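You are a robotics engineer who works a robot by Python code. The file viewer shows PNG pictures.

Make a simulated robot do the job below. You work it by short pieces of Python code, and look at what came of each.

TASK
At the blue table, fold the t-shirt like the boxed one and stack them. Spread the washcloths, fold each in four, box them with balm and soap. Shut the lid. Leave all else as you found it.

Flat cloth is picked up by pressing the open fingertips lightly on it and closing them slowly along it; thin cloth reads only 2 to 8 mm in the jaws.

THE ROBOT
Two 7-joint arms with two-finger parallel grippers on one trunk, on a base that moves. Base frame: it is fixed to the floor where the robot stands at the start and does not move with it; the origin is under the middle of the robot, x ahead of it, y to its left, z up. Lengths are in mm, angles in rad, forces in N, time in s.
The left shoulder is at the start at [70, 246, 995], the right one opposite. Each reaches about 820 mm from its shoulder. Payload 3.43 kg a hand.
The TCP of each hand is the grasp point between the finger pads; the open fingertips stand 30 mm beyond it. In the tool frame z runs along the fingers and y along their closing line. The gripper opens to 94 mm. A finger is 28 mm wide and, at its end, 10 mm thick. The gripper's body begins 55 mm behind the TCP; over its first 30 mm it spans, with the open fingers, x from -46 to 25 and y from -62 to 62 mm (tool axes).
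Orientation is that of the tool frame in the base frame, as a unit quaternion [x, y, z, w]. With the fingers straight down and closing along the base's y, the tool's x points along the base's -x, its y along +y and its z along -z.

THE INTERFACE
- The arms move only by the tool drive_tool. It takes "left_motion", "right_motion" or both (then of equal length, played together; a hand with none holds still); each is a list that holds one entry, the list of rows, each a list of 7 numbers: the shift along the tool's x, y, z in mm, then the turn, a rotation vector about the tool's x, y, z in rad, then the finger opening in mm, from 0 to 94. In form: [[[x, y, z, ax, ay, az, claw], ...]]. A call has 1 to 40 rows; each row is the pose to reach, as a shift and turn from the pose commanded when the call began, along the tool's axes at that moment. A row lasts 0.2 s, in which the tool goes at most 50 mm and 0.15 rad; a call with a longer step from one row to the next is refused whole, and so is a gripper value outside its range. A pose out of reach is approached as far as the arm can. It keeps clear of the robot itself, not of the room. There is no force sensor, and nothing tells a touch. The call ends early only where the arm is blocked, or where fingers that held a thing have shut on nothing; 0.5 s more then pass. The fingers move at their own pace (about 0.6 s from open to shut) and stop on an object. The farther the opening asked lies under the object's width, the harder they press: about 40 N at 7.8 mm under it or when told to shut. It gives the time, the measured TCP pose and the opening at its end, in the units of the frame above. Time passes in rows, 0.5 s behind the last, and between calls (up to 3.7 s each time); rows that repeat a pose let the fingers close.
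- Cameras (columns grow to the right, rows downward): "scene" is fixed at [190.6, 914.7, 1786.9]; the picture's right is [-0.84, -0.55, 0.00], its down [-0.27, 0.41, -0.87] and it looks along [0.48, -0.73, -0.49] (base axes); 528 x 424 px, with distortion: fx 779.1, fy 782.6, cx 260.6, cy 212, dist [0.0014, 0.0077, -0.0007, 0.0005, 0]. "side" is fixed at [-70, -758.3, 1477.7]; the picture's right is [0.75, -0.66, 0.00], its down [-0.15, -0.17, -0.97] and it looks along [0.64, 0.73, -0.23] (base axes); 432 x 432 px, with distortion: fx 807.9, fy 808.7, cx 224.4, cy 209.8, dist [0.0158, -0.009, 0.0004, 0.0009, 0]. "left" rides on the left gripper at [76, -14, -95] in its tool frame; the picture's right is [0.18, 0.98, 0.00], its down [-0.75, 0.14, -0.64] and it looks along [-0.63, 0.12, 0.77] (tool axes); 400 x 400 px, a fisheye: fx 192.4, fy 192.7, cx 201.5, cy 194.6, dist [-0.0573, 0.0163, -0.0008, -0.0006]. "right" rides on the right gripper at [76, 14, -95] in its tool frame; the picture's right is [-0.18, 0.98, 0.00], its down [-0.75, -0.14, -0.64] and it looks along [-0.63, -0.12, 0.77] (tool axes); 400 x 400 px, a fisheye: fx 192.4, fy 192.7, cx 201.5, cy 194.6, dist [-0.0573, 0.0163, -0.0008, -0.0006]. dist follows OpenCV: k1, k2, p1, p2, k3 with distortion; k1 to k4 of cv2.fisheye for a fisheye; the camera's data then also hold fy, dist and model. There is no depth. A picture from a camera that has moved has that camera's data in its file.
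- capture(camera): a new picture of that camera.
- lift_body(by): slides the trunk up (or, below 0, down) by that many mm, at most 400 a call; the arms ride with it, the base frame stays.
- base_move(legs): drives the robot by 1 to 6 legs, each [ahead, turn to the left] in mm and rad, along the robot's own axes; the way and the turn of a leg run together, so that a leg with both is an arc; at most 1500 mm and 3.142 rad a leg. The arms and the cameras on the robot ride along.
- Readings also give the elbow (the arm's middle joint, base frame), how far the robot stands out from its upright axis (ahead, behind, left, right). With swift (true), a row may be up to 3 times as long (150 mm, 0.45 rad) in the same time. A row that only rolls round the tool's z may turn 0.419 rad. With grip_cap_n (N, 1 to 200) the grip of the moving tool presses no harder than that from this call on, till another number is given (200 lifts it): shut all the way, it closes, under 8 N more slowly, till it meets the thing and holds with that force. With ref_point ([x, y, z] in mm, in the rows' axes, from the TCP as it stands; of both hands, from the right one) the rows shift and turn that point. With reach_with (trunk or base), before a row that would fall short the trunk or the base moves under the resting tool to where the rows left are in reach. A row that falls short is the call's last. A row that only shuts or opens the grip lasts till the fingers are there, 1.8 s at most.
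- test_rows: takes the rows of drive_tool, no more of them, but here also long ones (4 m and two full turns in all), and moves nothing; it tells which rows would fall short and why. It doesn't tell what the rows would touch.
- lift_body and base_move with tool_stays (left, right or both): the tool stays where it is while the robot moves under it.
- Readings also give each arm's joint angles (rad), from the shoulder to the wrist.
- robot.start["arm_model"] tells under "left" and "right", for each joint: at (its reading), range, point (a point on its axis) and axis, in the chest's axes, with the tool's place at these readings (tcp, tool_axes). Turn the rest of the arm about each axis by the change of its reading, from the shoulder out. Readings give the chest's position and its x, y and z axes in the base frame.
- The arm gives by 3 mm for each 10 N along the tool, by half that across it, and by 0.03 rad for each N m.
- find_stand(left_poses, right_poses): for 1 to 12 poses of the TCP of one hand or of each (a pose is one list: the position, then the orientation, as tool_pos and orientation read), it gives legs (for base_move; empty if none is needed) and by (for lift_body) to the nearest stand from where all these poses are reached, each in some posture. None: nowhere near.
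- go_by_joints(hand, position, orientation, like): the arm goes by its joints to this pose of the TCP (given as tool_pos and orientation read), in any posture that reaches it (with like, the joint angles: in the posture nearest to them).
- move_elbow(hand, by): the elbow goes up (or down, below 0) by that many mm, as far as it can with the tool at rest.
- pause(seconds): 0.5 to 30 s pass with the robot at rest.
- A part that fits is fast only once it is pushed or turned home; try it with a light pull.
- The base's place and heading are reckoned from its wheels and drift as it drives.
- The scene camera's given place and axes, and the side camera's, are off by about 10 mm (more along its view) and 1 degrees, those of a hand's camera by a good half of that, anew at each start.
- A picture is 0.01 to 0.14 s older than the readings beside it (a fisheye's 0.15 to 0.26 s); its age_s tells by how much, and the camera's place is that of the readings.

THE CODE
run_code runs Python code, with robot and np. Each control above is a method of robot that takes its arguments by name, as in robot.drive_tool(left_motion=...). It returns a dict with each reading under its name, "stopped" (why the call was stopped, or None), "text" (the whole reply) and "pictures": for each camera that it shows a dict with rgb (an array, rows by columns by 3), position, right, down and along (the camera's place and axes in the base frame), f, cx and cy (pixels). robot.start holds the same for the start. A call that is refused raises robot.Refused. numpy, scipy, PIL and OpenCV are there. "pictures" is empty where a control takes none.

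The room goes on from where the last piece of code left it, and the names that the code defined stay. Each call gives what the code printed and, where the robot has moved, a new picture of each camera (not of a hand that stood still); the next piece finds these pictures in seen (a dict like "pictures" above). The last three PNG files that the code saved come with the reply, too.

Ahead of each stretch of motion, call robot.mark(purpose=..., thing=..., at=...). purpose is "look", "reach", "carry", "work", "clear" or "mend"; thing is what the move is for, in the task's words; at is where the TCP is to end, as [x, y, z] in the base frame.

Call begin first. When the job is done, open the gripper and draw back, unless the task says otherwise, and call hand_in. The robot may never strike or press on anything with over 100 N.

Request:
begin()

```text
The code runs in /workdir/runs/start0.
clock: 0.0
left_tool_pos: [454.8, 180.6, 1247.0]
left_orientation: [0.0, 1.0, 0.0, 0.0]
left_gripper_width: 94.0
left_joint angles: [2.866, 0.07, 0.391, 0.887, 0.974, -2.712, 1.442]
left_elbow: [175.0, 255.0, 1266.0]
right_tool_pos: [391.0, -163.5, 1218.9]
right_orientation: [-0.002, 1.0, 0.0, 0.001]
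right_gripper_width: 94.0
right_joint angles: [2.841, 0.464, 1.011, 1.319, 0.552, -2.648, 1.854]
right_elbow: [165.0, -353.0, 1249.0]
trunk travel left (down, up): [-575.0, 265.0]
robot x, y, heading: [2.3, -2.6, 0.004]
stands out: [500.0, 270.0, 320.0, 430.0]
chest position: [0.1, -0.1, 995.1]
chest axes: [[1.0, 0.0, -0.0001], [0.0, 1.0, 0.0001], [0.0001, -0.0001, 1.0]]
at 0 s; pictures: scene, right, left, side
```

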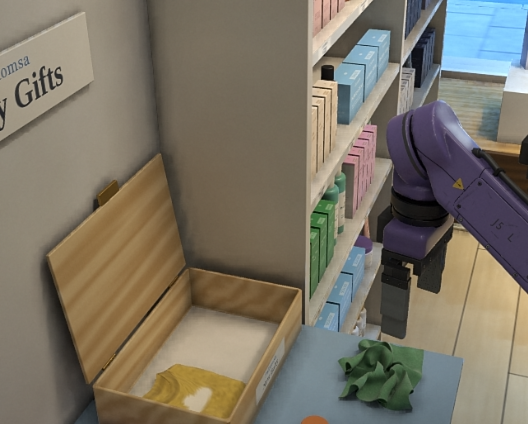

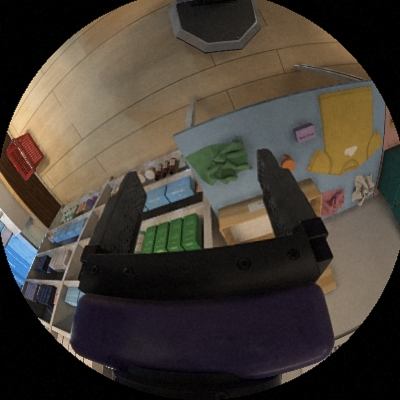

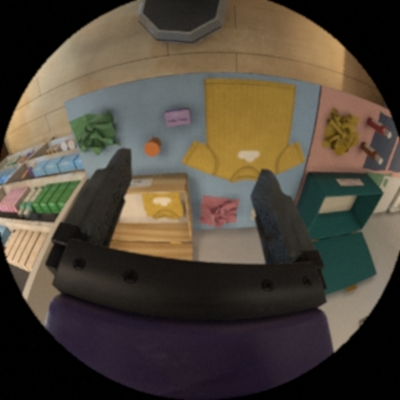

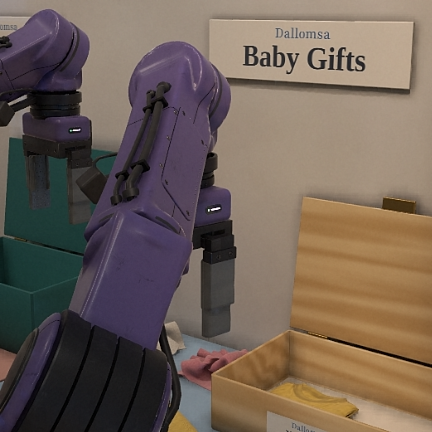

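```python
import cv2, json
from PIL import Image
st=robot.start
print({k:(v if k not in('pictures',) else None) for k,v in st.items()})
for k,p in st['pictures'].items():
    print(k,{a:b for a,b in p.items() if a!='rgb'})
def up(rgb,name,s=3,box=None):
    im=Image.fromarray(rgb)
    if box: im=im.crop(box)
    im=im.resize((int(im.width*s),int(im.height*s)),Image.BICUBIC); im.save(name)
up(st['pictures']['left']['rgb'],'l.png',4,(50,50,400,310))
up(st['pictures']['right']['rgb'],'r.png',5,(160,50,400,290))
up(st['pictures']['scene']['rgb'],'s.png',2.5)
```

```text
{'stopped': None, 'text': 'clock: 0.0\nleft_tool_pos: [454.8, 180.6, 1247.0]\nleft_orientation: [0.0, 1.0, 0.0, 0.0]\nleft_gripper_width: 94.0\nleft_joint angles: [2.866, 0.07, 0.391, 0.887, 0.974, -2.712, 1.442]\nleft_elbow: [175.0, 255.0, 1266.0]\nright_tool_pos: [391.0, -163.5, 1218.9]\nright_orientation: [-0.002, 1.0, 0.0, 0.001]\nright_gripper_width: 94.0\nright_joint angles: [2.841, 0.464, 1.011, 1.319, 0.552, -2.648, 1.854]\nright_elbow: [165.0, -353.0, 1249.0]\ntrunk travel left (down, up): [-575.0, 265.0]\nrobot x, y, heading: [2.3, -2.6, 0.004]\nstands out: [500.0, 270.0, 320.0, 430.0]\nchest position: [0.1, -0.1, 995.1]\nchest axes: [[1.0, 0.0, -0.0001], [0.0, 1.0, 0.0001], [0.0001, -0.0001, 1.0]]', 'clock': 0.0, 'left_tool_pos': [454.8, 180.6, 1247.0], 'left_orientation': [0.0, 1.0, 0.0, 0.0], 'left_gripper_width': 94.0, 'left_joint angles': [2.866, 0.07, 0.391, 0.887, 0.974, -2.712, 1.442], 'left_elbow': [175.0, 255.0, 1266.0], 'right_tool_pos': [391.0, -163.5, 1218.9], 'right_orientation': [-0.002, 1.0, 0.0, 0.001], 'right_gripper_width': 94.0, 'right_joint angles': [2.841, 0.464, 1.011, 1.319, 0.552, -2.648, 1.854], 'right_elbow': [165.0, -353.0, 1249.0], 'trunk travel left (down, up)': [-575.0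, 265.0], 'robot x, y, heading': [2.3, -2.6, 0.004], 'stands out': [500.0, 270.0, 320.0, 430.0], 'chest position': [0.1, -0.1, 995.1], 'chest axes': [[1.0, 0.0, -0.0001], [0.0, 1.0, 0.0001], [0.0001, -0.0001, 1.0]], 'pictures': None, 'arm_model': {'left': {'at': [2.86583, 0.06999, 0.39008, 0.88593, 0.97442, -2.71277, 1.44077], 'range': [[-1.15192, 2.96706], [-0.40143, 2.56563], [-2.56563, 2.56563], [0.03491, 2.51327], [-2.86234, 2.86234], [-2.86234, 2.86234], [-3.00197, 3.00197]], 'point': [[69.9, 177.1, 0.1], [69.9, 246.3, 0.1], [93.5, 252.4, 83.4], [175.1, 255.3, 271.3], [257.3, 237.4, 343.8], [454.4, 180.6, 442.1], [454.4, 180.6, 387.1]], 'axis': [[0.0, -1.0, 0.0001], [-0.9622, 0.0, 0.2722], [-0.2716, -0.07, -0.9599], [0.3484, 0.9226, -0.1658], [-0.8666, 0.2496, -0.4321], [-0.8588, -0.1131, 0.4996], [-0.0006, -0.0006, 1.0]], 'slides': [False, False, False, False, False, False, False], 'tcp': [454.5, 180.7, 252.1], 'tool_axes': [[-1.0, -0.0006, -0.0005], [-0.0006, 1.0, 0.0006], [0.0006, 0.0006, -1.0]]}, 'right': {'at': [2.84157, 0.46373, 1.01072, 1.31999, 0.55187, -2.64801, 1.85302], 'range': [[-1.15192, 2.96706], [-0.40143, 2.56563], [-2.56563, 2.56563], [0.03491, 2.51327], [-2.86234, 2.86234], [-2.86234, 2.86234], [-3.00197, 3.00197]], 'point': [[69.9, -177.0, 0.1], [69.9, -246.2, 0.1], [92.8, -285.1, 74.3], [164.7, -353.2, 253.6], [239.0, -305.0, 320.6], [390.4, -163.3, 414.0], [390.5, -163.3, 359.0]], 'axis': [[0.0, -1.0, 0.0001], [0.9554, 0.0, -0.2953], [0.2641, -0.4472, 0.8545], [-0.7392, 0.4752, 0.4772], [0.6657, 0.623, 0.4107], [0.8317, 0.2433, -0.4991], [0.0014, -0.0006, -1.0]], 'slides': [False, False, False, False, False, False, False], 'tcp': [390.7, -163.4, 224.0], 'tool_axes': [[-1.0, -0.0029, -0.0014], [-0.0029, 1.0, -0.0006], [0.0014, -0.0006, -1.0]]}}}
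scene {'position': array([ 190.6,  914.7, 1786.9]), 'right': array([-0.8374, -0.5466,  0.    ]), 'down': array([-0.2685,  0.4114, -0.871 ]), 'along': array([ 0.4761, -0.7294, -0.4912]), 'f': 779.1, 'cx': 260.6, 'cy': 212.0, 'fy': 782.6, 'dist': array([ 0.0014,  0.0077, -0.0007,  0.0005,  0.    ]), 'model': 'radial', 'age_s': 0.091}
right {'position': array([ 315.1, -148.7, 1313.8]), 'right': array([1.814e-01, 9.834e-01, 5.000e-04]), 'down': array([ 0.7532, -0.1392,  0.6429]), 'along': array([ 0.6323, -0.1162, -0.7659]), 'f': 192.4, 'cx': 201.5, 'cy': 194.6, 'fy': 192.7, 'dist': array([-0.0573,  0.0163, -0.0008, -0.0006]), 'model': 'fisheye', 'age_s': 0.204}
left {'position': array([ 378.7,  165.2, 1341. ]), 'right': array([-0.1845,  0.9828,  0.0015]), 'down': array([0.7533, 0.1404, 0.6425]), 'along': array([ 0.6313,  0.1197, -0.7662]), 'f': 192.4, 'cx': 201.5, 'cy': 194.6, 'fy': 192.7, 'dist': array([-0.0573,  0.0163, -0.0008, -0.0006]), 'model': 'fisheye', 'age_s': 0.213}
side {'position': array([ -70. , -758.3, 1477.7]), 'right': array([ 0.7507, -0.6606,  0.    ]), 'down': array([-0.1533, -0.1742, -0.9727]), 'along': array([ 0.6426,  0.7302, -0.232 ]), 'f': 807.9, 'cx': 224.4, 'cy': 209.8, 'fy': 808.7, 'dist': array([ 0.0158, -0.009 ,  0.0004,  0.0009,  0.    ]), 'model': 'radial', 'age_s': 0.06}
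at 0 s; pictures: l.png, r.png, s.png
```

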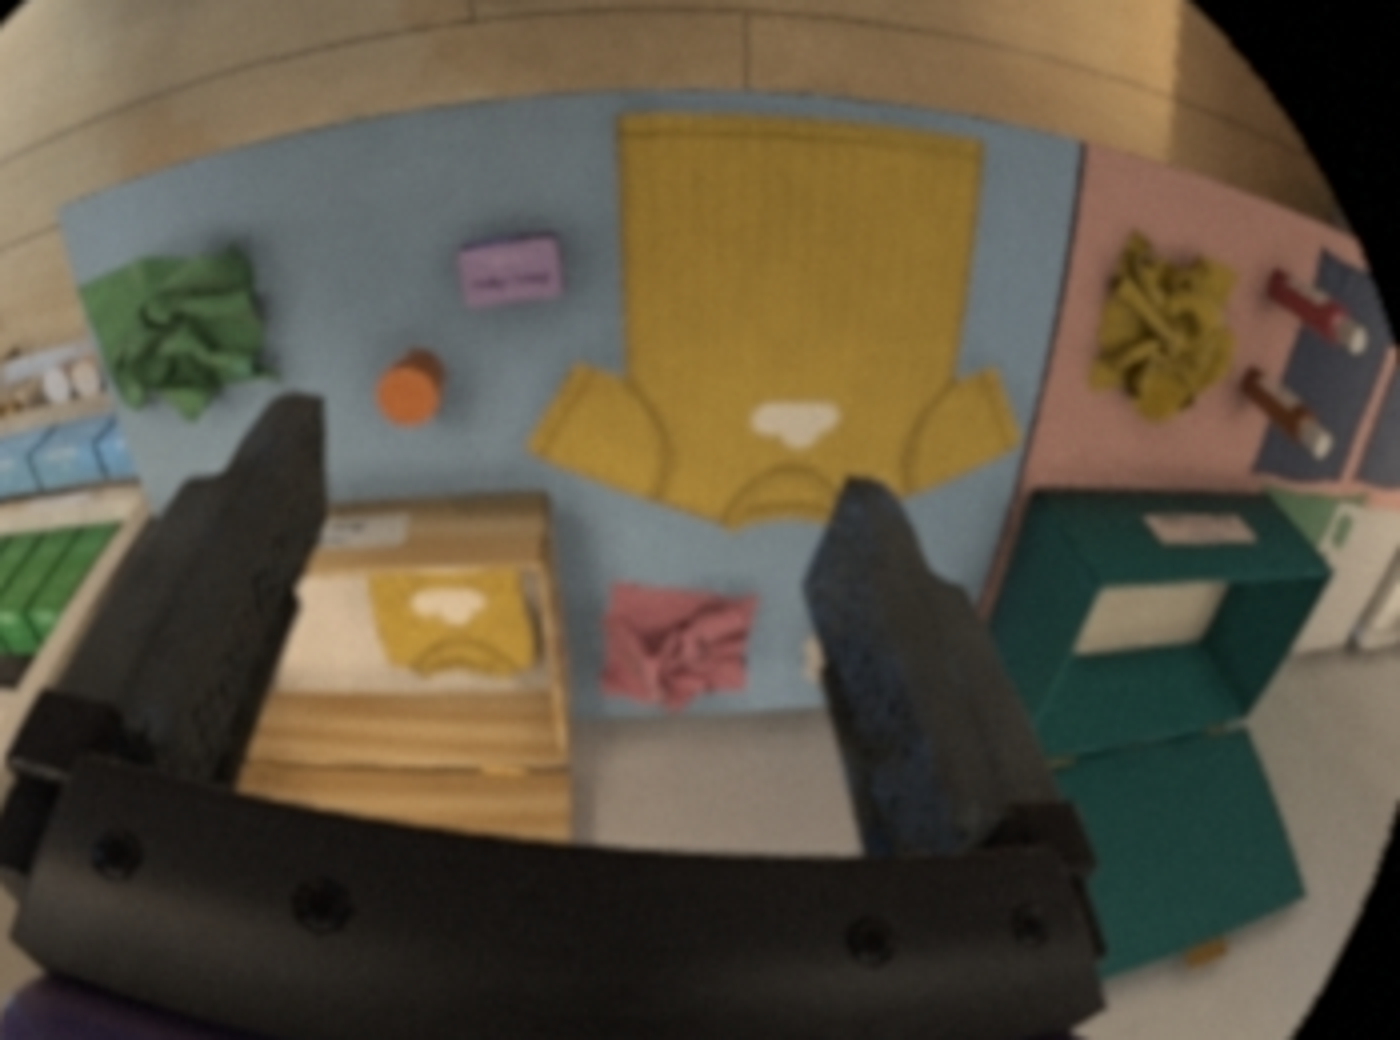

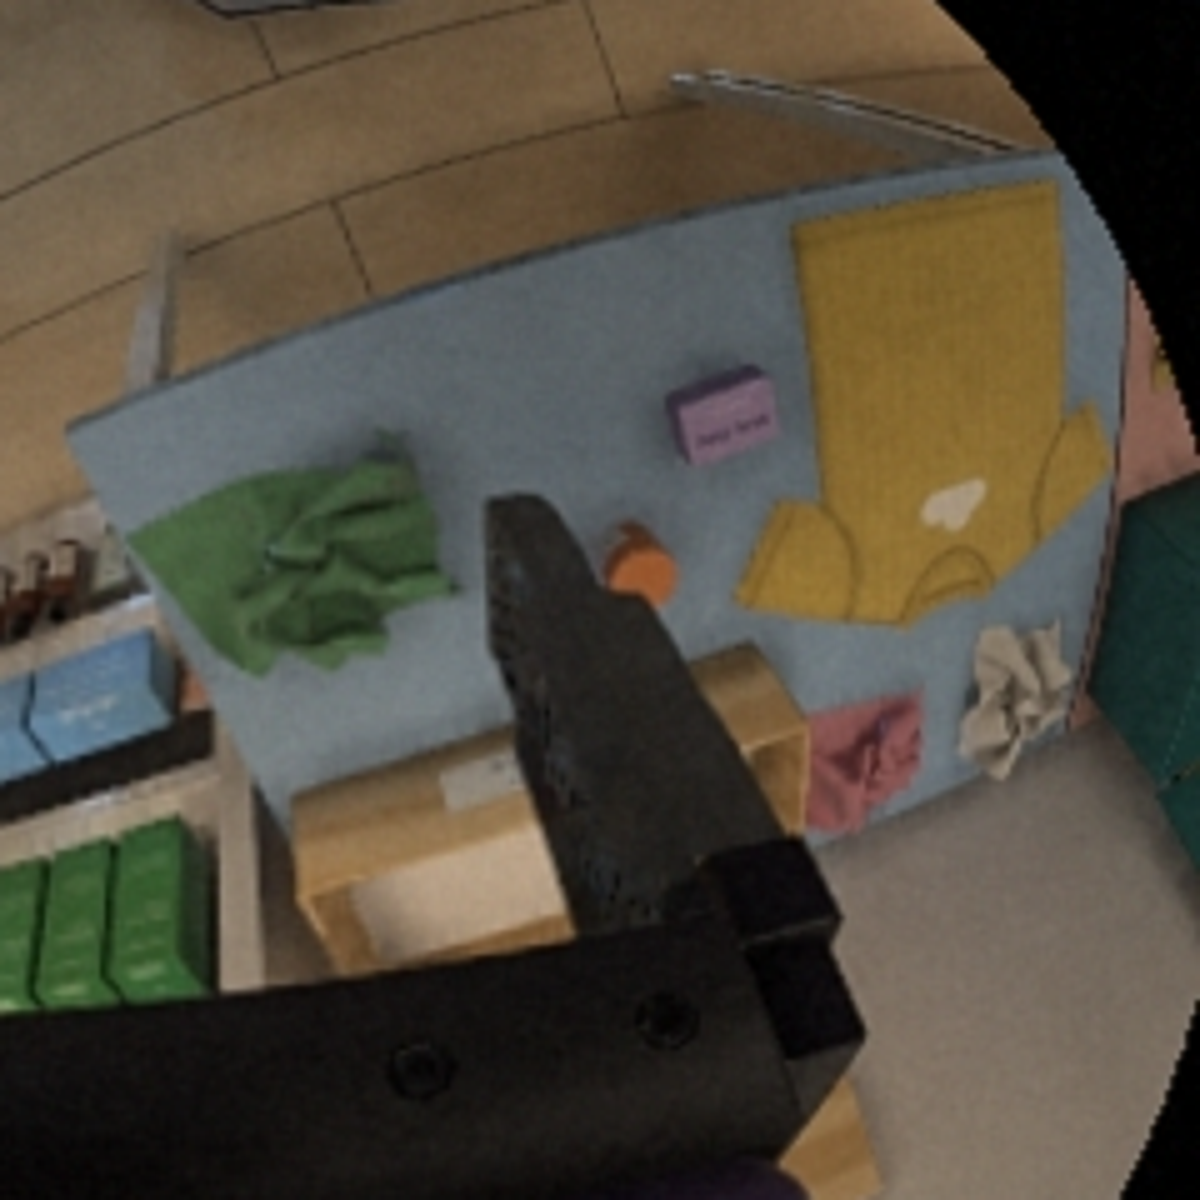

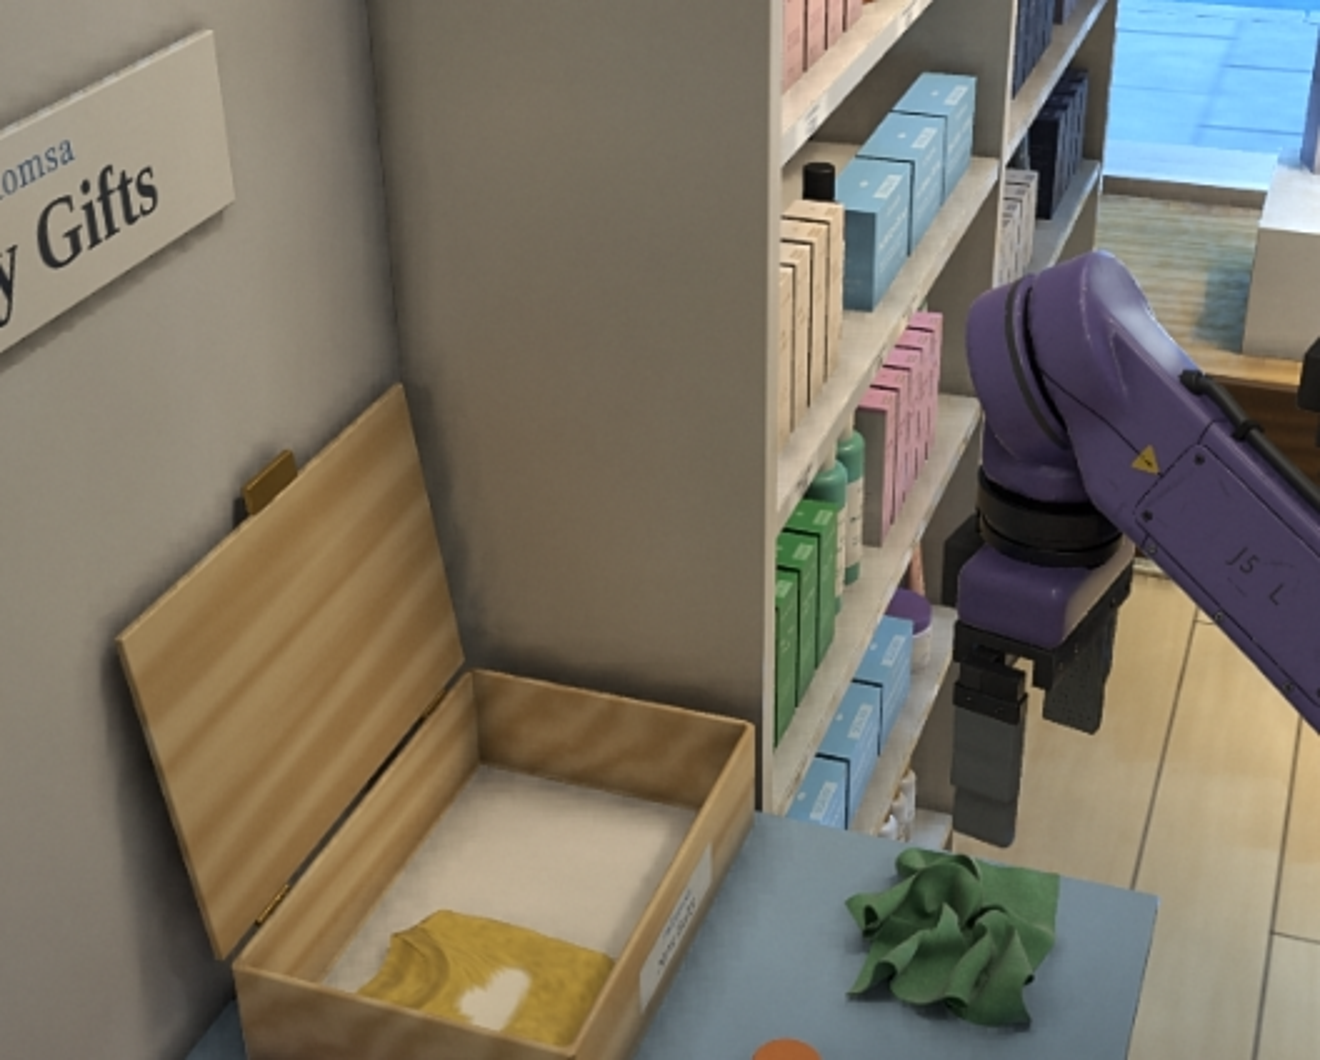

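```python
open('/workdir/runs/start0/lib.py','w').write('')
from scipy.spatial.transform import Rotation as Rot
from scipy.optimize import least_squares
def K(p): return np.array([[p['f'],0,p['cx']],[0,p.get('fy',p['f']),p['cy']],[0,0,1.]])
def Rc(p):
    R=np.stack([p['right'],p['down'],p['along']],1).astype(float)
    u,s,vt=np.linalg.svd(R); return u@vt
def rays(p,uv):
    uv=np.asarray(uv,float).reshape(-1,2)
    if p['model']=='fisheye':
        x=(uv[:,0]-p['cx'])/p['f']; y=(uv[:,1]-p['cy'])/p['fy']
        td=np.hypot(x,y); t=td.copy(); k=p['dist']
        for i in range(20):
            t=td/(1+k[0]*t**2+k[1]*t**4+k[2]*t**6+k[3]*t**8)
        s=np.sin(t)/np.maximum(td,1e-9)
        d=np.stack([x*s,y*s,np.cos(t)],1)
    else:
        n=cv2.undistortPoints(uv.reshape(-1,1,2),K(p),np.array(p['dist'],float)).reshape(-1,2)
        d=np.c_[n,np.ones(len(n))]; d/=np.linalg.norm(d,axis=1)[:,None]
    return d@Rc(p).T
def proj(p,X):
    X=np.asarray(X,float).reshape(-1,3)
    c=(X-p['position'])@Rc(p)
    if p['model']=='fisheye':
        r=np.hypot(c[:,0],c[:,1]); t=np.arctan2(r,c[:,2]); k=p['dist']
        td=t*(1+k[0]*t**2+k[1]*t**4+k[2]*t**6+k[3]*t**8)
        s=td/np.maximum(r,1e-9)
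        return np.stack([p['cx']+p['f']*c[:,0]*s,p['cy']+p['fy']*c[:,1]*s],1)
    else:
        x=c[:,0]/c[:,2]; y=c[:,1]/c[:,2]; r2=x*x+y*y; k1,k2,p1,p2,k3=p['dist']
        f=1+k1*r2+k2*r2**2+k3*r2**3
        xd=x*f+2*p1*x*y+p2*(r2+2*x*x); yd=y*f+p1*(r2+2*y*y)+2*p2*x*y
        return np.stack([p['cx']+p['f']*xd,p['cy']+p['fy']*yd],1)
def onz(p,uv,z):
    d=rays(p,uv); o=np.array(p['position'],float)
    return o+d*((z-o[2])/d[:,2])[:,None]
def tri(obs):
    A=np.zeros((3,3));b=np.zeros(3);L=[]
    for p,uv in obs:
        d=rays(p,uv)[0];o=np.array(p['position'],float);M=np.eye(3)-np.outer(d,d);A+=M;b+=M@o;L.append((M,o))
    X=np.linalg.solve(A,b); return X.round(1),[round(float(np.linalg.norm(M@(X-o))),1) for M,o in L]
P0=st['pictures']
L0,R0,S0,D0=P0['left'],P0['right'],P0['scene'],P0['side']
def lu(x,y): return ((x+.5)/4-.5+50,(y+.5)/4-.5+50)
def ru(x,y): return ((x+.5)/5-.5+160,(y+.5)/5-.5+50)
def su(x,y): return ((x+.5)/2.5-.5,(y+.5)/2.5-.5)
print('table near right corner',tri([(L0,lu(58,208)),(R0,ru(66,430)),(S0,su(1158,896))]))
print('hem R',tri([(L0,lu(617,115)),(R0,ru(793,226))]))
print('hem L',tri([(L0,lu(984,142)),(R0,ru(1058,180))]))
print('sleeve R1',tri([(L0,lu(577,364)),(R0,ru(778,501))]))
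print('sleeve R2',tri([(L0,lu(528,447)),(R0,ru(738,600))]))
print('neck R',tri([(L0,lu(733,531)),(R0,ru(908,630))]))
print('green corner',tri([(L0,lu(80,289)),(R0,ru(128,540)),(S0,su(1060,874))]))
print('balm top',tri([(L0,lu(408,393)),(R0,ru(642,574))]))
print('soap top',tri([(L0,lu(512,275)),(R0,ru(727,420))]))
print('box FL bottom',tri([(L0,lu(548,493)),(R0,ru(752,643))]))
print('box FR bottom',tri([(R0,ru(293,797)),(S0,su(753,820))]))
print('box FR top',tri([(R0,ru(300,897)),(S0,su(753,725))]))
print('box FL top',tri([(R0,ru(808,722)),(S0,su(572,1055)),(D0,(212,375))]))
print('box BL top',tri([(L0,lu(568,765)),(S0,su(236,965)),(D0,(290,329))]))
print('lid L top',tri([(S0,su(118,640)),(D0,(304,196))]))
up(D0['rgb'],'d.png',3)
```

```text
table near right corner (array([ 502.8, -264.4,  815.3]), [4.2, 1.8, 2.6])
hem R (array([420.8, 180.4, 806.4]), [0.1, 0.1])
hem L (array([361.5, 447.2, 794.7]), [1.1, 1.1])
sleeve R1 (array([617.1, 187.6, 798.9]), [1.2, 1.2])
sleeve R2 (array([692.3, 160.7, 805.4]), [2.2, 2.2])
neck R (array([747.9, 348.9, 797.9]), [2.1, 2.1])
green corner (array([ 576.1, -244.4,  818.2]), [4.6, 0.9, 4.1])
balm top (array([641.2,  66. , 835.9]), [2.8, 2.8])
soap top (array([546.8, 129.8, 816.1]), [1.6, 1.6])
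box FL bottom (array([736.7, 183.1, 800.6]), [2.2, 2.2])
box FR bottom (array([ 806.2, -177.3,  814.6]), [0.7, 0.7])
box FR top (array([ 809.9, -178.6,  905.5]), [0.2, 0.2])
box FL top (array([729.3, 182.5, 899.7]), [2.4, 1.8, 3.5])
box BL top (array([967.7, 237.7, 902.9]), [3.7, 6.3, 3.3])
lid L top (array([1014.2,  252. , 1148.6]), [4.4, 4.4])
at 0 s; pictures: d.png
```

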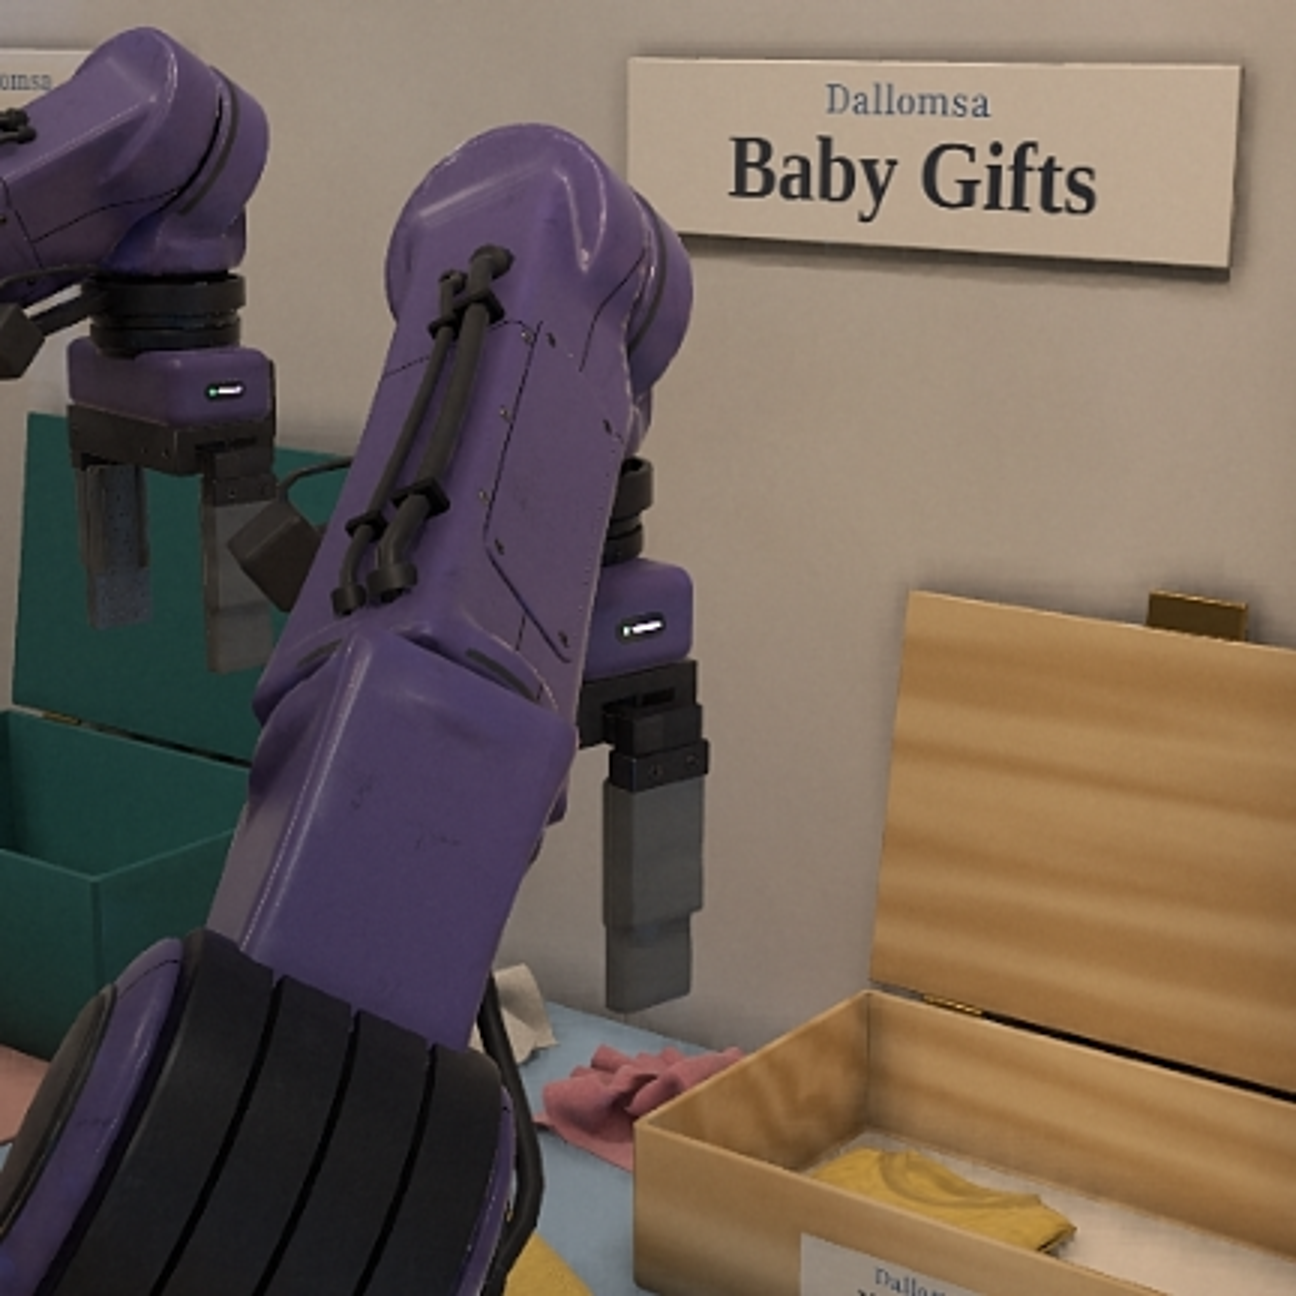

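```python
def ortho(p,z,xr,yr,s=1.0,name=None,grid=50,T=None,gain=1.0):
    # top view: up = +x, left = +y ; T maps (u,v)->base xy
    xs=np.arange(xr[1],xr[0],-1/s); ys=np.arange(yr[1],yr[0],-1/s)
    Y,X=np.meshgrid(ys,xs)
    Pn=np.stack([X.ravel(),Y.ravel(),np.full(X.size,z)],1)
    if T is not None: Pn=T(Pn)
    uv=proj(p,Pn).astype(np.float32)
    im=cv2.remap(p['rgb'],uv[:,0].reshape(X.shape),uv[:,1].reshape(X.shape),cv2.INTER_CUBIC)
    im=np.clip(im.astype(float)*gain,0,255).astype(np.uint8)
    if grid:
        ov=im.copy()
        for x in range(int(np.ceil(xr[0]/grid)*grid),int(xr[1]),grid):
            r=int((xr[1]-x)*s); cv2.line(ov,(0,r),(im.shape[1],r),(255,255,255),1); cv2.putText(im,str(x),(2,r-2),0,0.45,(255,255,0),1); cv2.putText(ov,str(x),(2,r-2),0,0.45,(255,255,0),1)
        for y in range(int(np.ceil(yr[0]/grid)*grid),int(yr[1]),grid):
            c=int((yr[1]-y)*s); cv2.line(ov,(c,0),(c,im.shape[0]),(255,255,255),1); cv2.putText(im,str(y),(c+2,12),0,0.45,(255,255,0),1); cv2.putText(ov,str(y),(c+2,12),0,0.45,(255,255,0),1)
        im=cv2.addWeighted(im,0.75,ov,0.25,0)
    if name: Image.fromarray(im).save(name)
    return im
ortho(L0,803,(250,1150),(-350,800),1.2,'l.png',gain=1.3)
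ortho(R0,803,(250,1150),(-350,800),1.2,'r.png',gain=1.5)
ortho(S0,808,(450,1150),(-350,300),1.6,'s.png',gain=1.3);
```

```text
at 0 s; pictures: l.png, r.png, s.png
```

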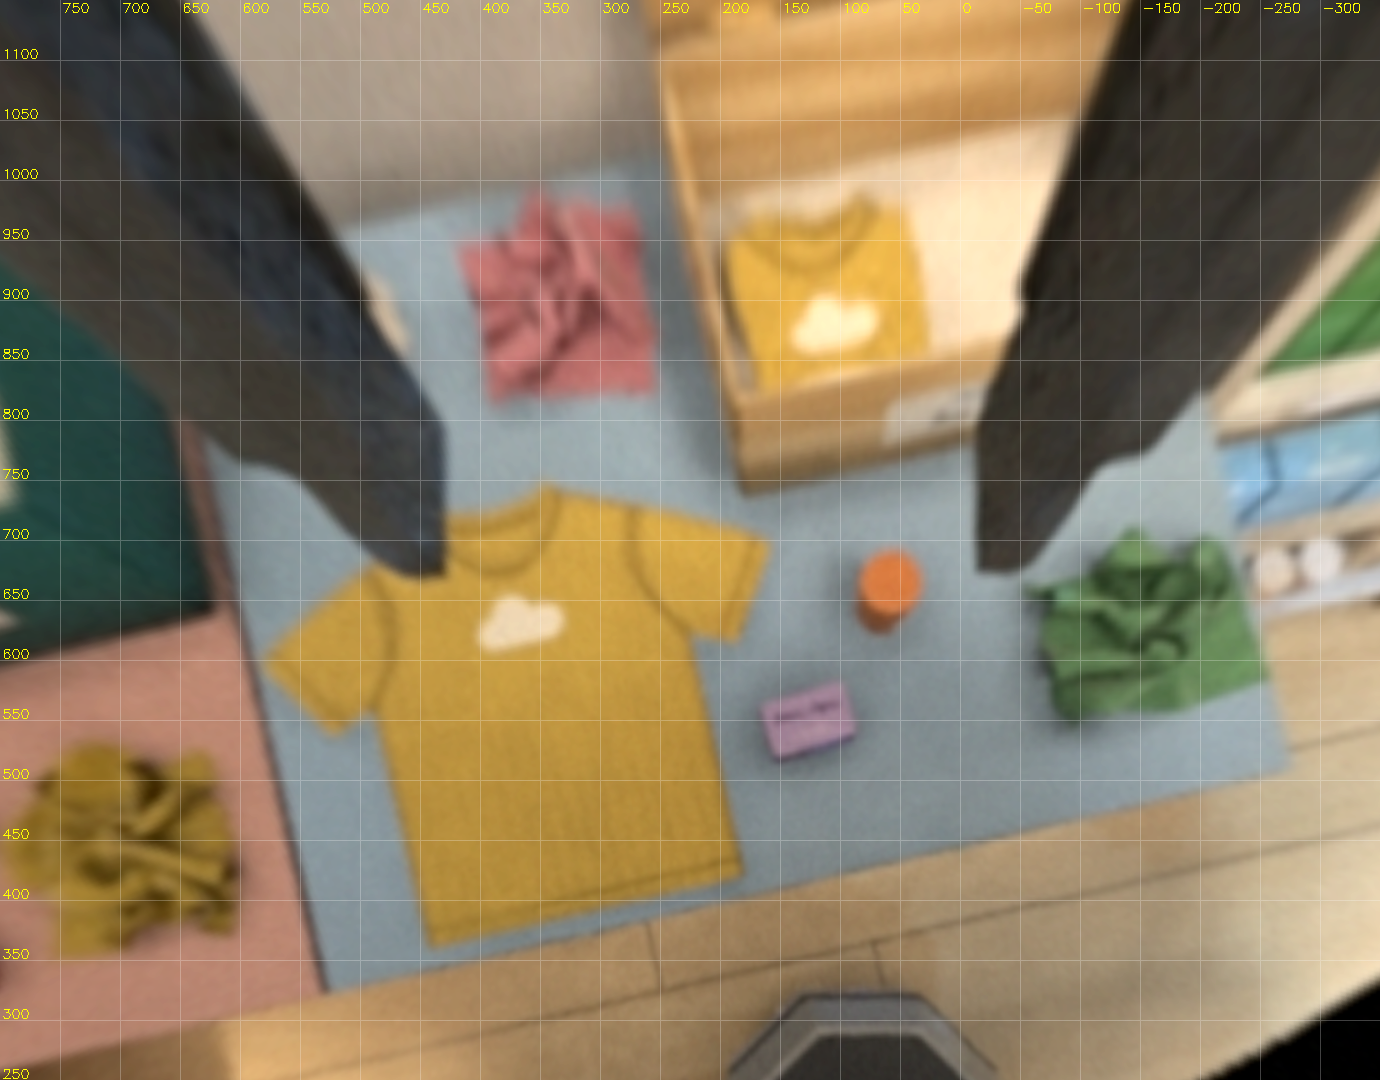

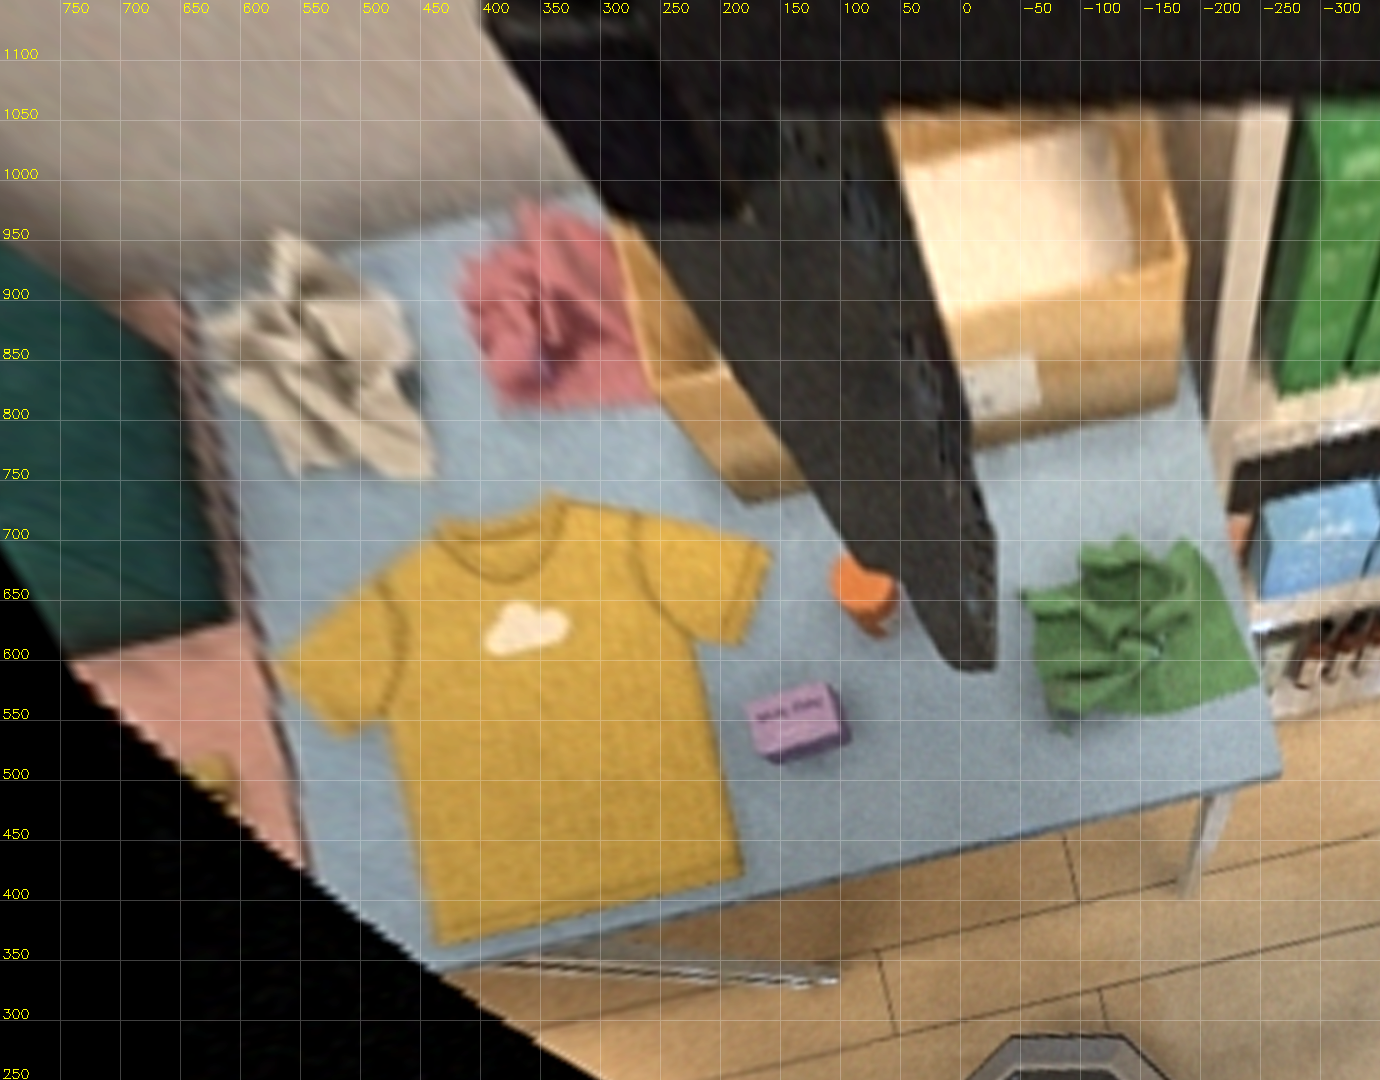

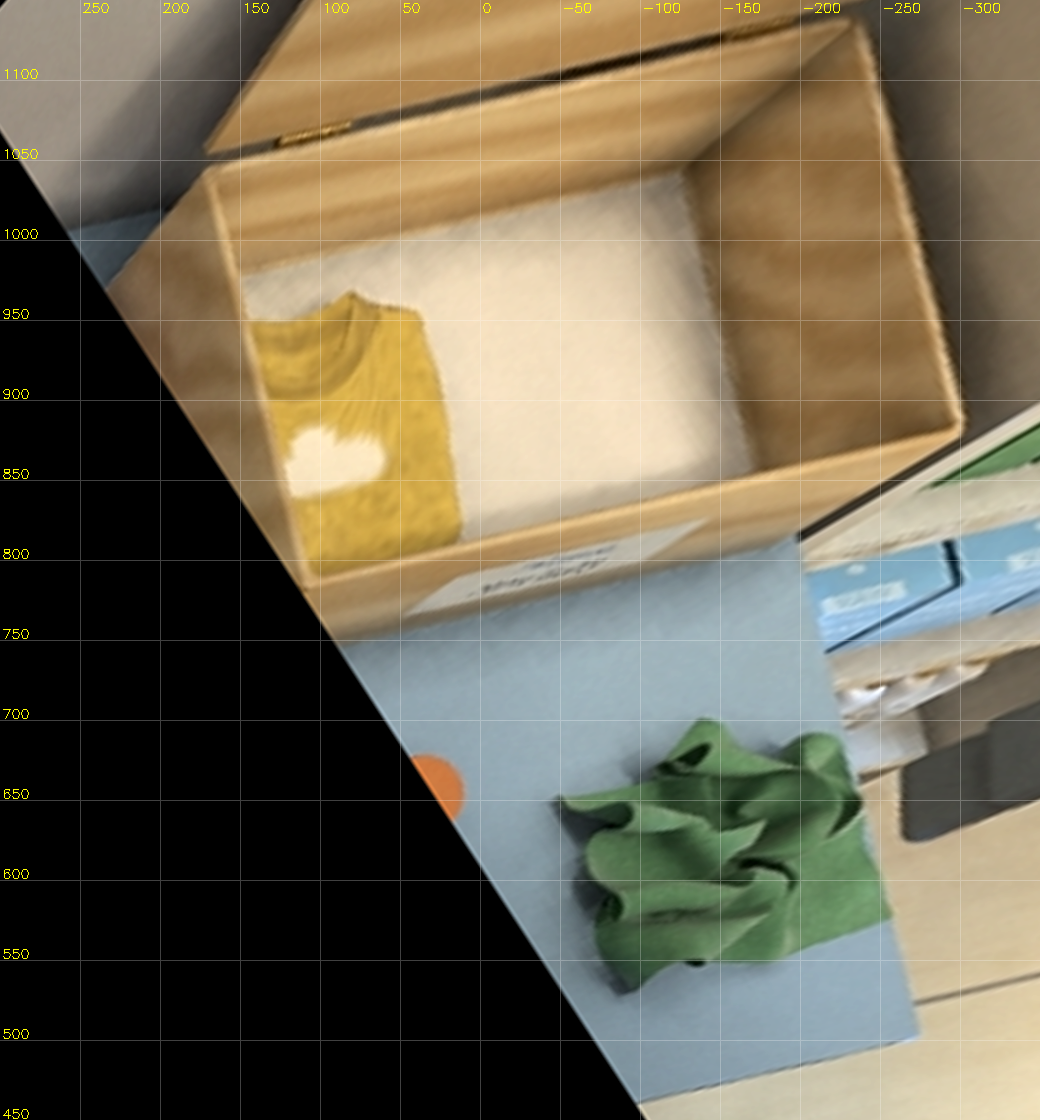

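```python
TF={'o':np.array([508.,-270.]),'th':0.229}
def Rz(a): return Rot.from_rotvec([0,0,a]).as_matrix()
def t2b(P):
    P=np.array(P,float); return P@Rz(TF['th']).T+np.r_[TF['o'],0]
def b2t(P):
    P=np.array(P,float); return (P-np.r_[TF['o'],0])@Rz(TF['th'])
np.set_printoptions(suppress=True,precision=1,linewidth=170)
print('left leg foot',b2t(onz(R0,[ru(672,80),ru(720,75)],0)))
print('right leg foot',b2t(onz(R0,[ru(172,235)],0)))
print('robot',b2t([0,0,0]))
for n,X in dict(boxFL=[729.3,182.5,899.7],boxFR=[809.9,-178.6,905.5],boxBL=[967.7,237.7,902.9],lid=[1014.2,252,1148.6]).items(): print(n,b2t(X))
print('teal', b2t(onz(L0,[lu(1035,491)],803)), b2t(tri([(L0,lu(1100,585)),(D0,(32,292))])[0]),tri([(L0,lu(1100,585)),(D0,(32,292))])[1])
up(S0['rgb'],'s.png',7,(110,330,300,424))
AM=st['arm_model']
def fk(h,q,full=False):
    m=AM[h]; R=np.eye(3); t=np.zeros(3); pts=[]
    for i in range(7):
        p=np.array(m['point'][i]); a=np.array(m['axis'][i]); a=a/np.linalg.norm(a)
        pts.append(R@p+t)
        Ri=Rot.from_rotvec(a*(q[i]-m['at'][i])).as_matrix()
        t=R@(p-Ri@p)+t; R=R@Ri
    P=R@np.array(m['tcp'])+t; Rt=R@np.array(m['tool_axes']).T
    return (P,Rt,np.array(pts)) if full else (P,Rt)
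def ik(h,P,R,q0,w=0.02):
    rg=np.array(AM[h]['range']); q0=np.clip(q0,rg[:,0]+.03,rg[:,1]-.03)
    def f(q):
        p,r=fk(h,q); return np.r_[(p-P)/10,Rot.from_matrix(r@R.T).as_rotvec()*20,w*(q-q0)]
    s=least_squares(f,q0,bounds=(rg[:,0]+.02,rg[:,1]-.02),max_nfev=60)
    return s.x,np.linalg.norm(s.fun[:6])
RD=np.diag([-1.,1,-1])
for h,sg in (('left',1),('right',-1)):
  for yaw in (-1.57,0,1.57):
    for x in (260,400,600,680):
        q,e=ik(h,np.array([x,sg*120,835-1050.]),Rz(yaw)@RD,np.array(AM[h]['at']))
        print(h,yaw,x,np.round(q,2).tolist(),round(e,2),fk(h,q,True)[2][3])
```

```text
left leg foot [[ 36.1 779.    0. ]
 [ 41.4 862.3   0. ]]
right leg foot [[41.5 19.4  0. ]]
robot [-433.4  378.3    0. ]
boxFL [318.2 390.5 899.7]
boxFR [314.8  20.5 905.5]
boxBL [562.9 390.1 902.9]
lid [ 611.5  393.5 1148.6]
teal [[332.4 842.3 803. ]] [316.  822.2 960.3] [2.1, 2.1]
left -1.57 260 [1.17, 0.81, 1.8, 2.49, -0.93, -2.24, 0.88] 2.09 [275.8 435.6 -80.4]
left -1.57 400 [2.14, 0.65, 0.92, 2.14, -0.95, -1.31, 0.08] 0.0 [286.2 402.6 116.3]
left -1.57 600 [2.04, 0.19, 0.68, 1.22, -0.42, -1.29, -0.59] 0.0 [337.6 281.3 108.8]
left -1.57 680 [1.71, -0.09, 0.6, 0.4, -0.1, -1.65, -0.77] 0.0 [357.6 204.8  15.3]
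left 0 260 [1.08, 0.79, 1.88, 2.49, -0.9, -2.33, 2.5] 2.09 [271.5 432.4 -97. ]
left 0 400 [2.7, -0.14, 0.34, 2.14, 0.12, -0.63, 0.56] 0.0 [217.1 196.2 246.1]
left 0 600 [2.19, -0.15, 0.19, 1.22, 0.22, -1.13, 0.59] 0.0 [319.4 198.3 142.1]
left 0 680 [1.75, -0.2, 0.05, 0.4, 0.46, -1.61, 0.69] 0.0 [354.3 187.9  20.6]
left 1.57 260 [2.7, 0.17, 0.64, 2.49, -0.58, -0.68, 2.98] 2.09 [214.  279.2 250.8]
left 1.57 400 [2.78, -0.38, 0.25, 2.14, 0.64, -0.68, 1.74] 0.0 [191.8 131.6 238.2]
left 1.57 600 [2.2, -0.3, -0.0, 1.22, 0.53, -1.14, 2.0] 0.0 [310.4 160.8 140. ]
left 1.57 680 [1.75, -0.23, -0.09, 0.4, 0.61, -1.61, 2.23] 0.0 [353.4 183.5  20.1]
right -1.57 260 [2.95, -0.19, 0.57, 2.49, 0.25, -0.53, 2.19] 2.1 [ 148.8 -176.7  271.5]
right -1.57 400 [2.71, -0.16, 0.33, 2.14, 0.17, -0.63, 2.09] 0.0 [ 214.8 -190.   246.2]
right -1.57 600 [2.15, -0.01, 0.37, 1.22, -0.05, -1.16, 2.31] 0.0 [ 327.1 -231.9  135.5]
right -1.57 680 [1.72, -0.11, 0.48, 0.4, 0.02, -1.63, 2.35] 0.0 [ 356.9 -201.2   17.1]
right 0 260 [2.46, 0.45, 0.77, 2.49, -0.88, -1.0, 1.78] 2.1 [ 256.6 -353.6  195.8]
right 0 400 [2.35, 0.48, 0.71, 2.14, -0.83, -1.06, 1.48] 0.0 [ 275.1 -362.9  170.3]
right 0 600 [1.9, 0.31, 0.95, 1.22, -0.66, -1.46, 1.14] 0.0 [ 343.4 -312.4   74.4]
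right 0 680 [1.69, -0.07, 0.7, 0.4, -0.2, -1.66, 0.82] 0.0 [ 358.  -207.3   13.3]
right 1.57 260 [1.71, 0.81, 1.35, 2.49, -1.01, -1.75, 0.64] 2.11 [ 289.3 -435.9   23.5]
right 1.57 400 [1.68, 0.8, 1.39, 2.14, -1.03, -1.73, 0.29] 0.0 [ 290.9 -434.6   18.5]
right 1.57 600 [1.57, 0.42, 1.5, 1.22, -0.98, -1.81, -0.2] 0.0 [ 345.9 -338.4   -2.2]
right 1.57 680 [1.61, -0.01, 1.17, 0.4, -0.64, -1.76, -0.65] 0.0 [ 359.4 -216.5    1. ]
at 0 s; pictures: s.png
```

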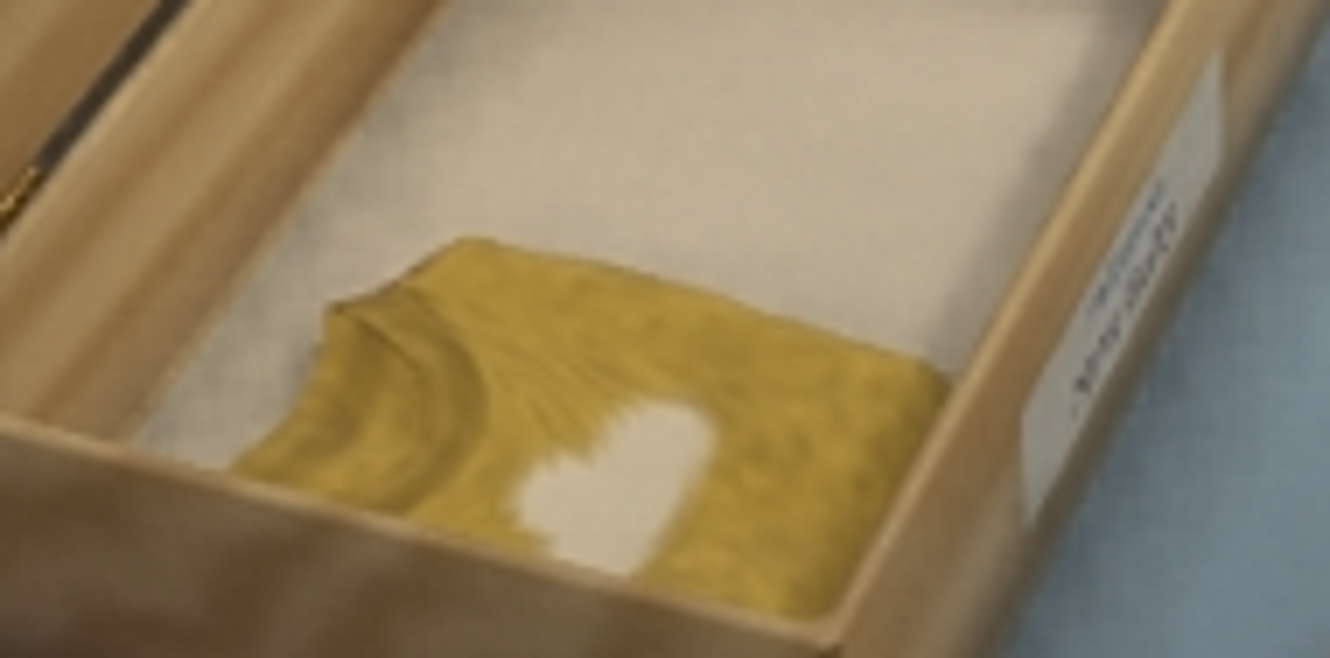

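```python
from scipy.spatial.transform import Slerp
from scipy.interpolate import PchipInterpolator
HS=('left','right')
ST={'r':st}; CMD={}; LOG=[]
def meas(h,r=None):
    r=r or ST['r']; return np.array(r[h+'_tool_pos'],float),Rot.from_quat(r[h+'_orientation']).as_matrix(),float(r[h+'_gripper_width'])
def sync(hs=HS,keepgrip=True):
    for h in hs:
        p,R,g=meas(h); CMD[h]=[p,R,CMD[h][2] if (keepgrip and h in CMD) else g]
sync()
def rep(r=None):
    r=r or ST['r']
    print('t',r['clock'],'stopped',r['stopped'],'base',r['robot x, y, heading'],'chest z',r['chest position'][2])
    for h in HS:
        p,R,g=meas(h,r)
        print(' ',h,'tcp',b2t(p),'tip',b2t(p+30*R[:,2]),'err',(p-CMD[h][0])@Rz(TF['th']),'rerr %.3f'%np.linalg.norm(Rot.from_matrix(R@CMD[h][1].T).as_rotvec()),'g',g,'q',np.round(r[h+'_joint angles'],2).tolist())
def snap(cams=('left','right')):
    out={}
    for c in cams:
        r=robot.capture(camera=c); out[c]=r['pictures'][c]
    return out
def mark(purpose,thing,at): robot.mark(purpose=purpose,thing=thing,at=[float(x) for x in t2b(at)])
mark('reach','t-shirt',[40,710,960])
tgt=np.array([-262,605.]); cur=b2t([2.3,-2.6,0])[:2]; d=tgt-cur; b=np.arctan2(d[1],d[0]); h0=0.004-TF['th']
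legs=[[0,float(b-h0)],[float(np.hypot(*d)),0],[0,float(-b)]]; print(legs)
r=robot.base_move(legs=legs); ST['r']=r; sync(); print(r['text'])
```

```text
[[0, 1.1594112131149326], [285.7136216591359, 0], [0, -0.9344112131149326]]
clock: 7.5
left_tool_pos: [520.0, 538.1, 1246.9]
left_orientation: [-0.107, 0.994, 0.0, 0.0]
left_gripper_width: 94.0
left_joint angles: [2.866, 0.07, 0.389, 0.887, 0.974, -2.712, 1.44]
left_elbow: [231.0, 551.0, 1266.0]
right_tool_pos: [530.7, 188.2, 1218.5]
right_orientation: [-0.109, 0.994, -0.001, 0.001]
right_gripper_width: 94.0
right_joint angles: [2.843, 0.464, 1.009, 1.323, 0.55, -2.642, 1.848]
right_elbow: [350.0, -46.0, 1249.0]
trunk travel left (down, up): [-575.0, 265.0]
robot x, y, heading: [116.4, 266.1, 0.212]
stands out: [500.0, 270.0, 320.0, 430.0]
chest position: [114.3, 264.4, 995.1]
chest axes: [[0.977, 0.2132, -0.0001], [-0.2132, 0.977, -0.0004], [0.0, 0.0004, 1.0]]
at 7 s; pictures: scene, right, left, side
```

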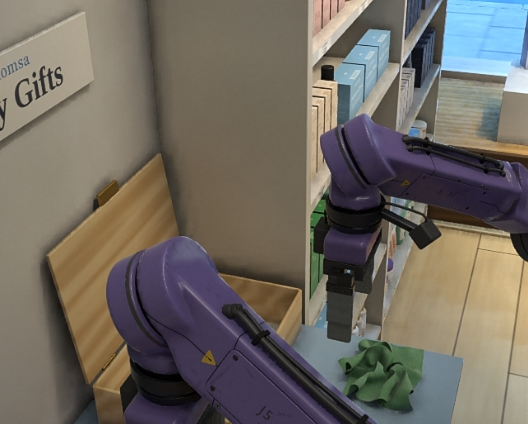

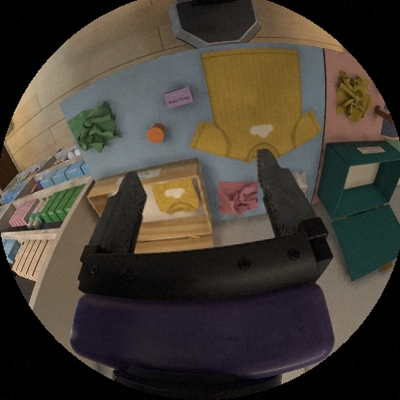

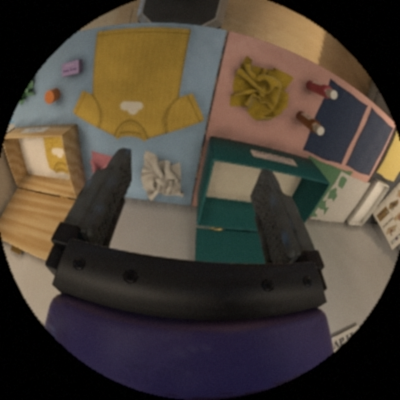

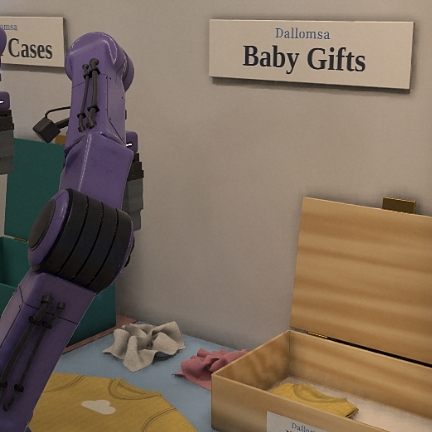

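```python
def avg(cam,n=4):
    ps=[robot.capture(camera=cam)['pictures'][cam] for i in range(n)]
    p=dict(ps[-1]); p['rgb']=np.mean([q['rgb'].astype(float) for q in ps],0).round().astype(np.uint8)
    if cam in HS: p['tool']=meas(cam)[:2]; p['hand']=cam; p['grip']=meas(cam)[2]
    return p
L1=avg('left',6); R1=avg('right',6); D1=avg('side',4); S1=avg('scene',2)
def top(p,z,ur,vr,s=1.5,name=None,grid=50,gain=1.4): return ortho(p,z,ur,vr,s,name,grid,T=t2b,gain=gain)
top(L1,803,(-50,680),(-30,950),1.4,'l.png'); top(R1,803,(-50,680),(-30,950),1.4,'r.png',gain=1.6)
up(D1['rgb'],'d.png',3.2,(0,280,432,432))
```

```text
at 7 s; pictures: l.png, r.png, d.png
```

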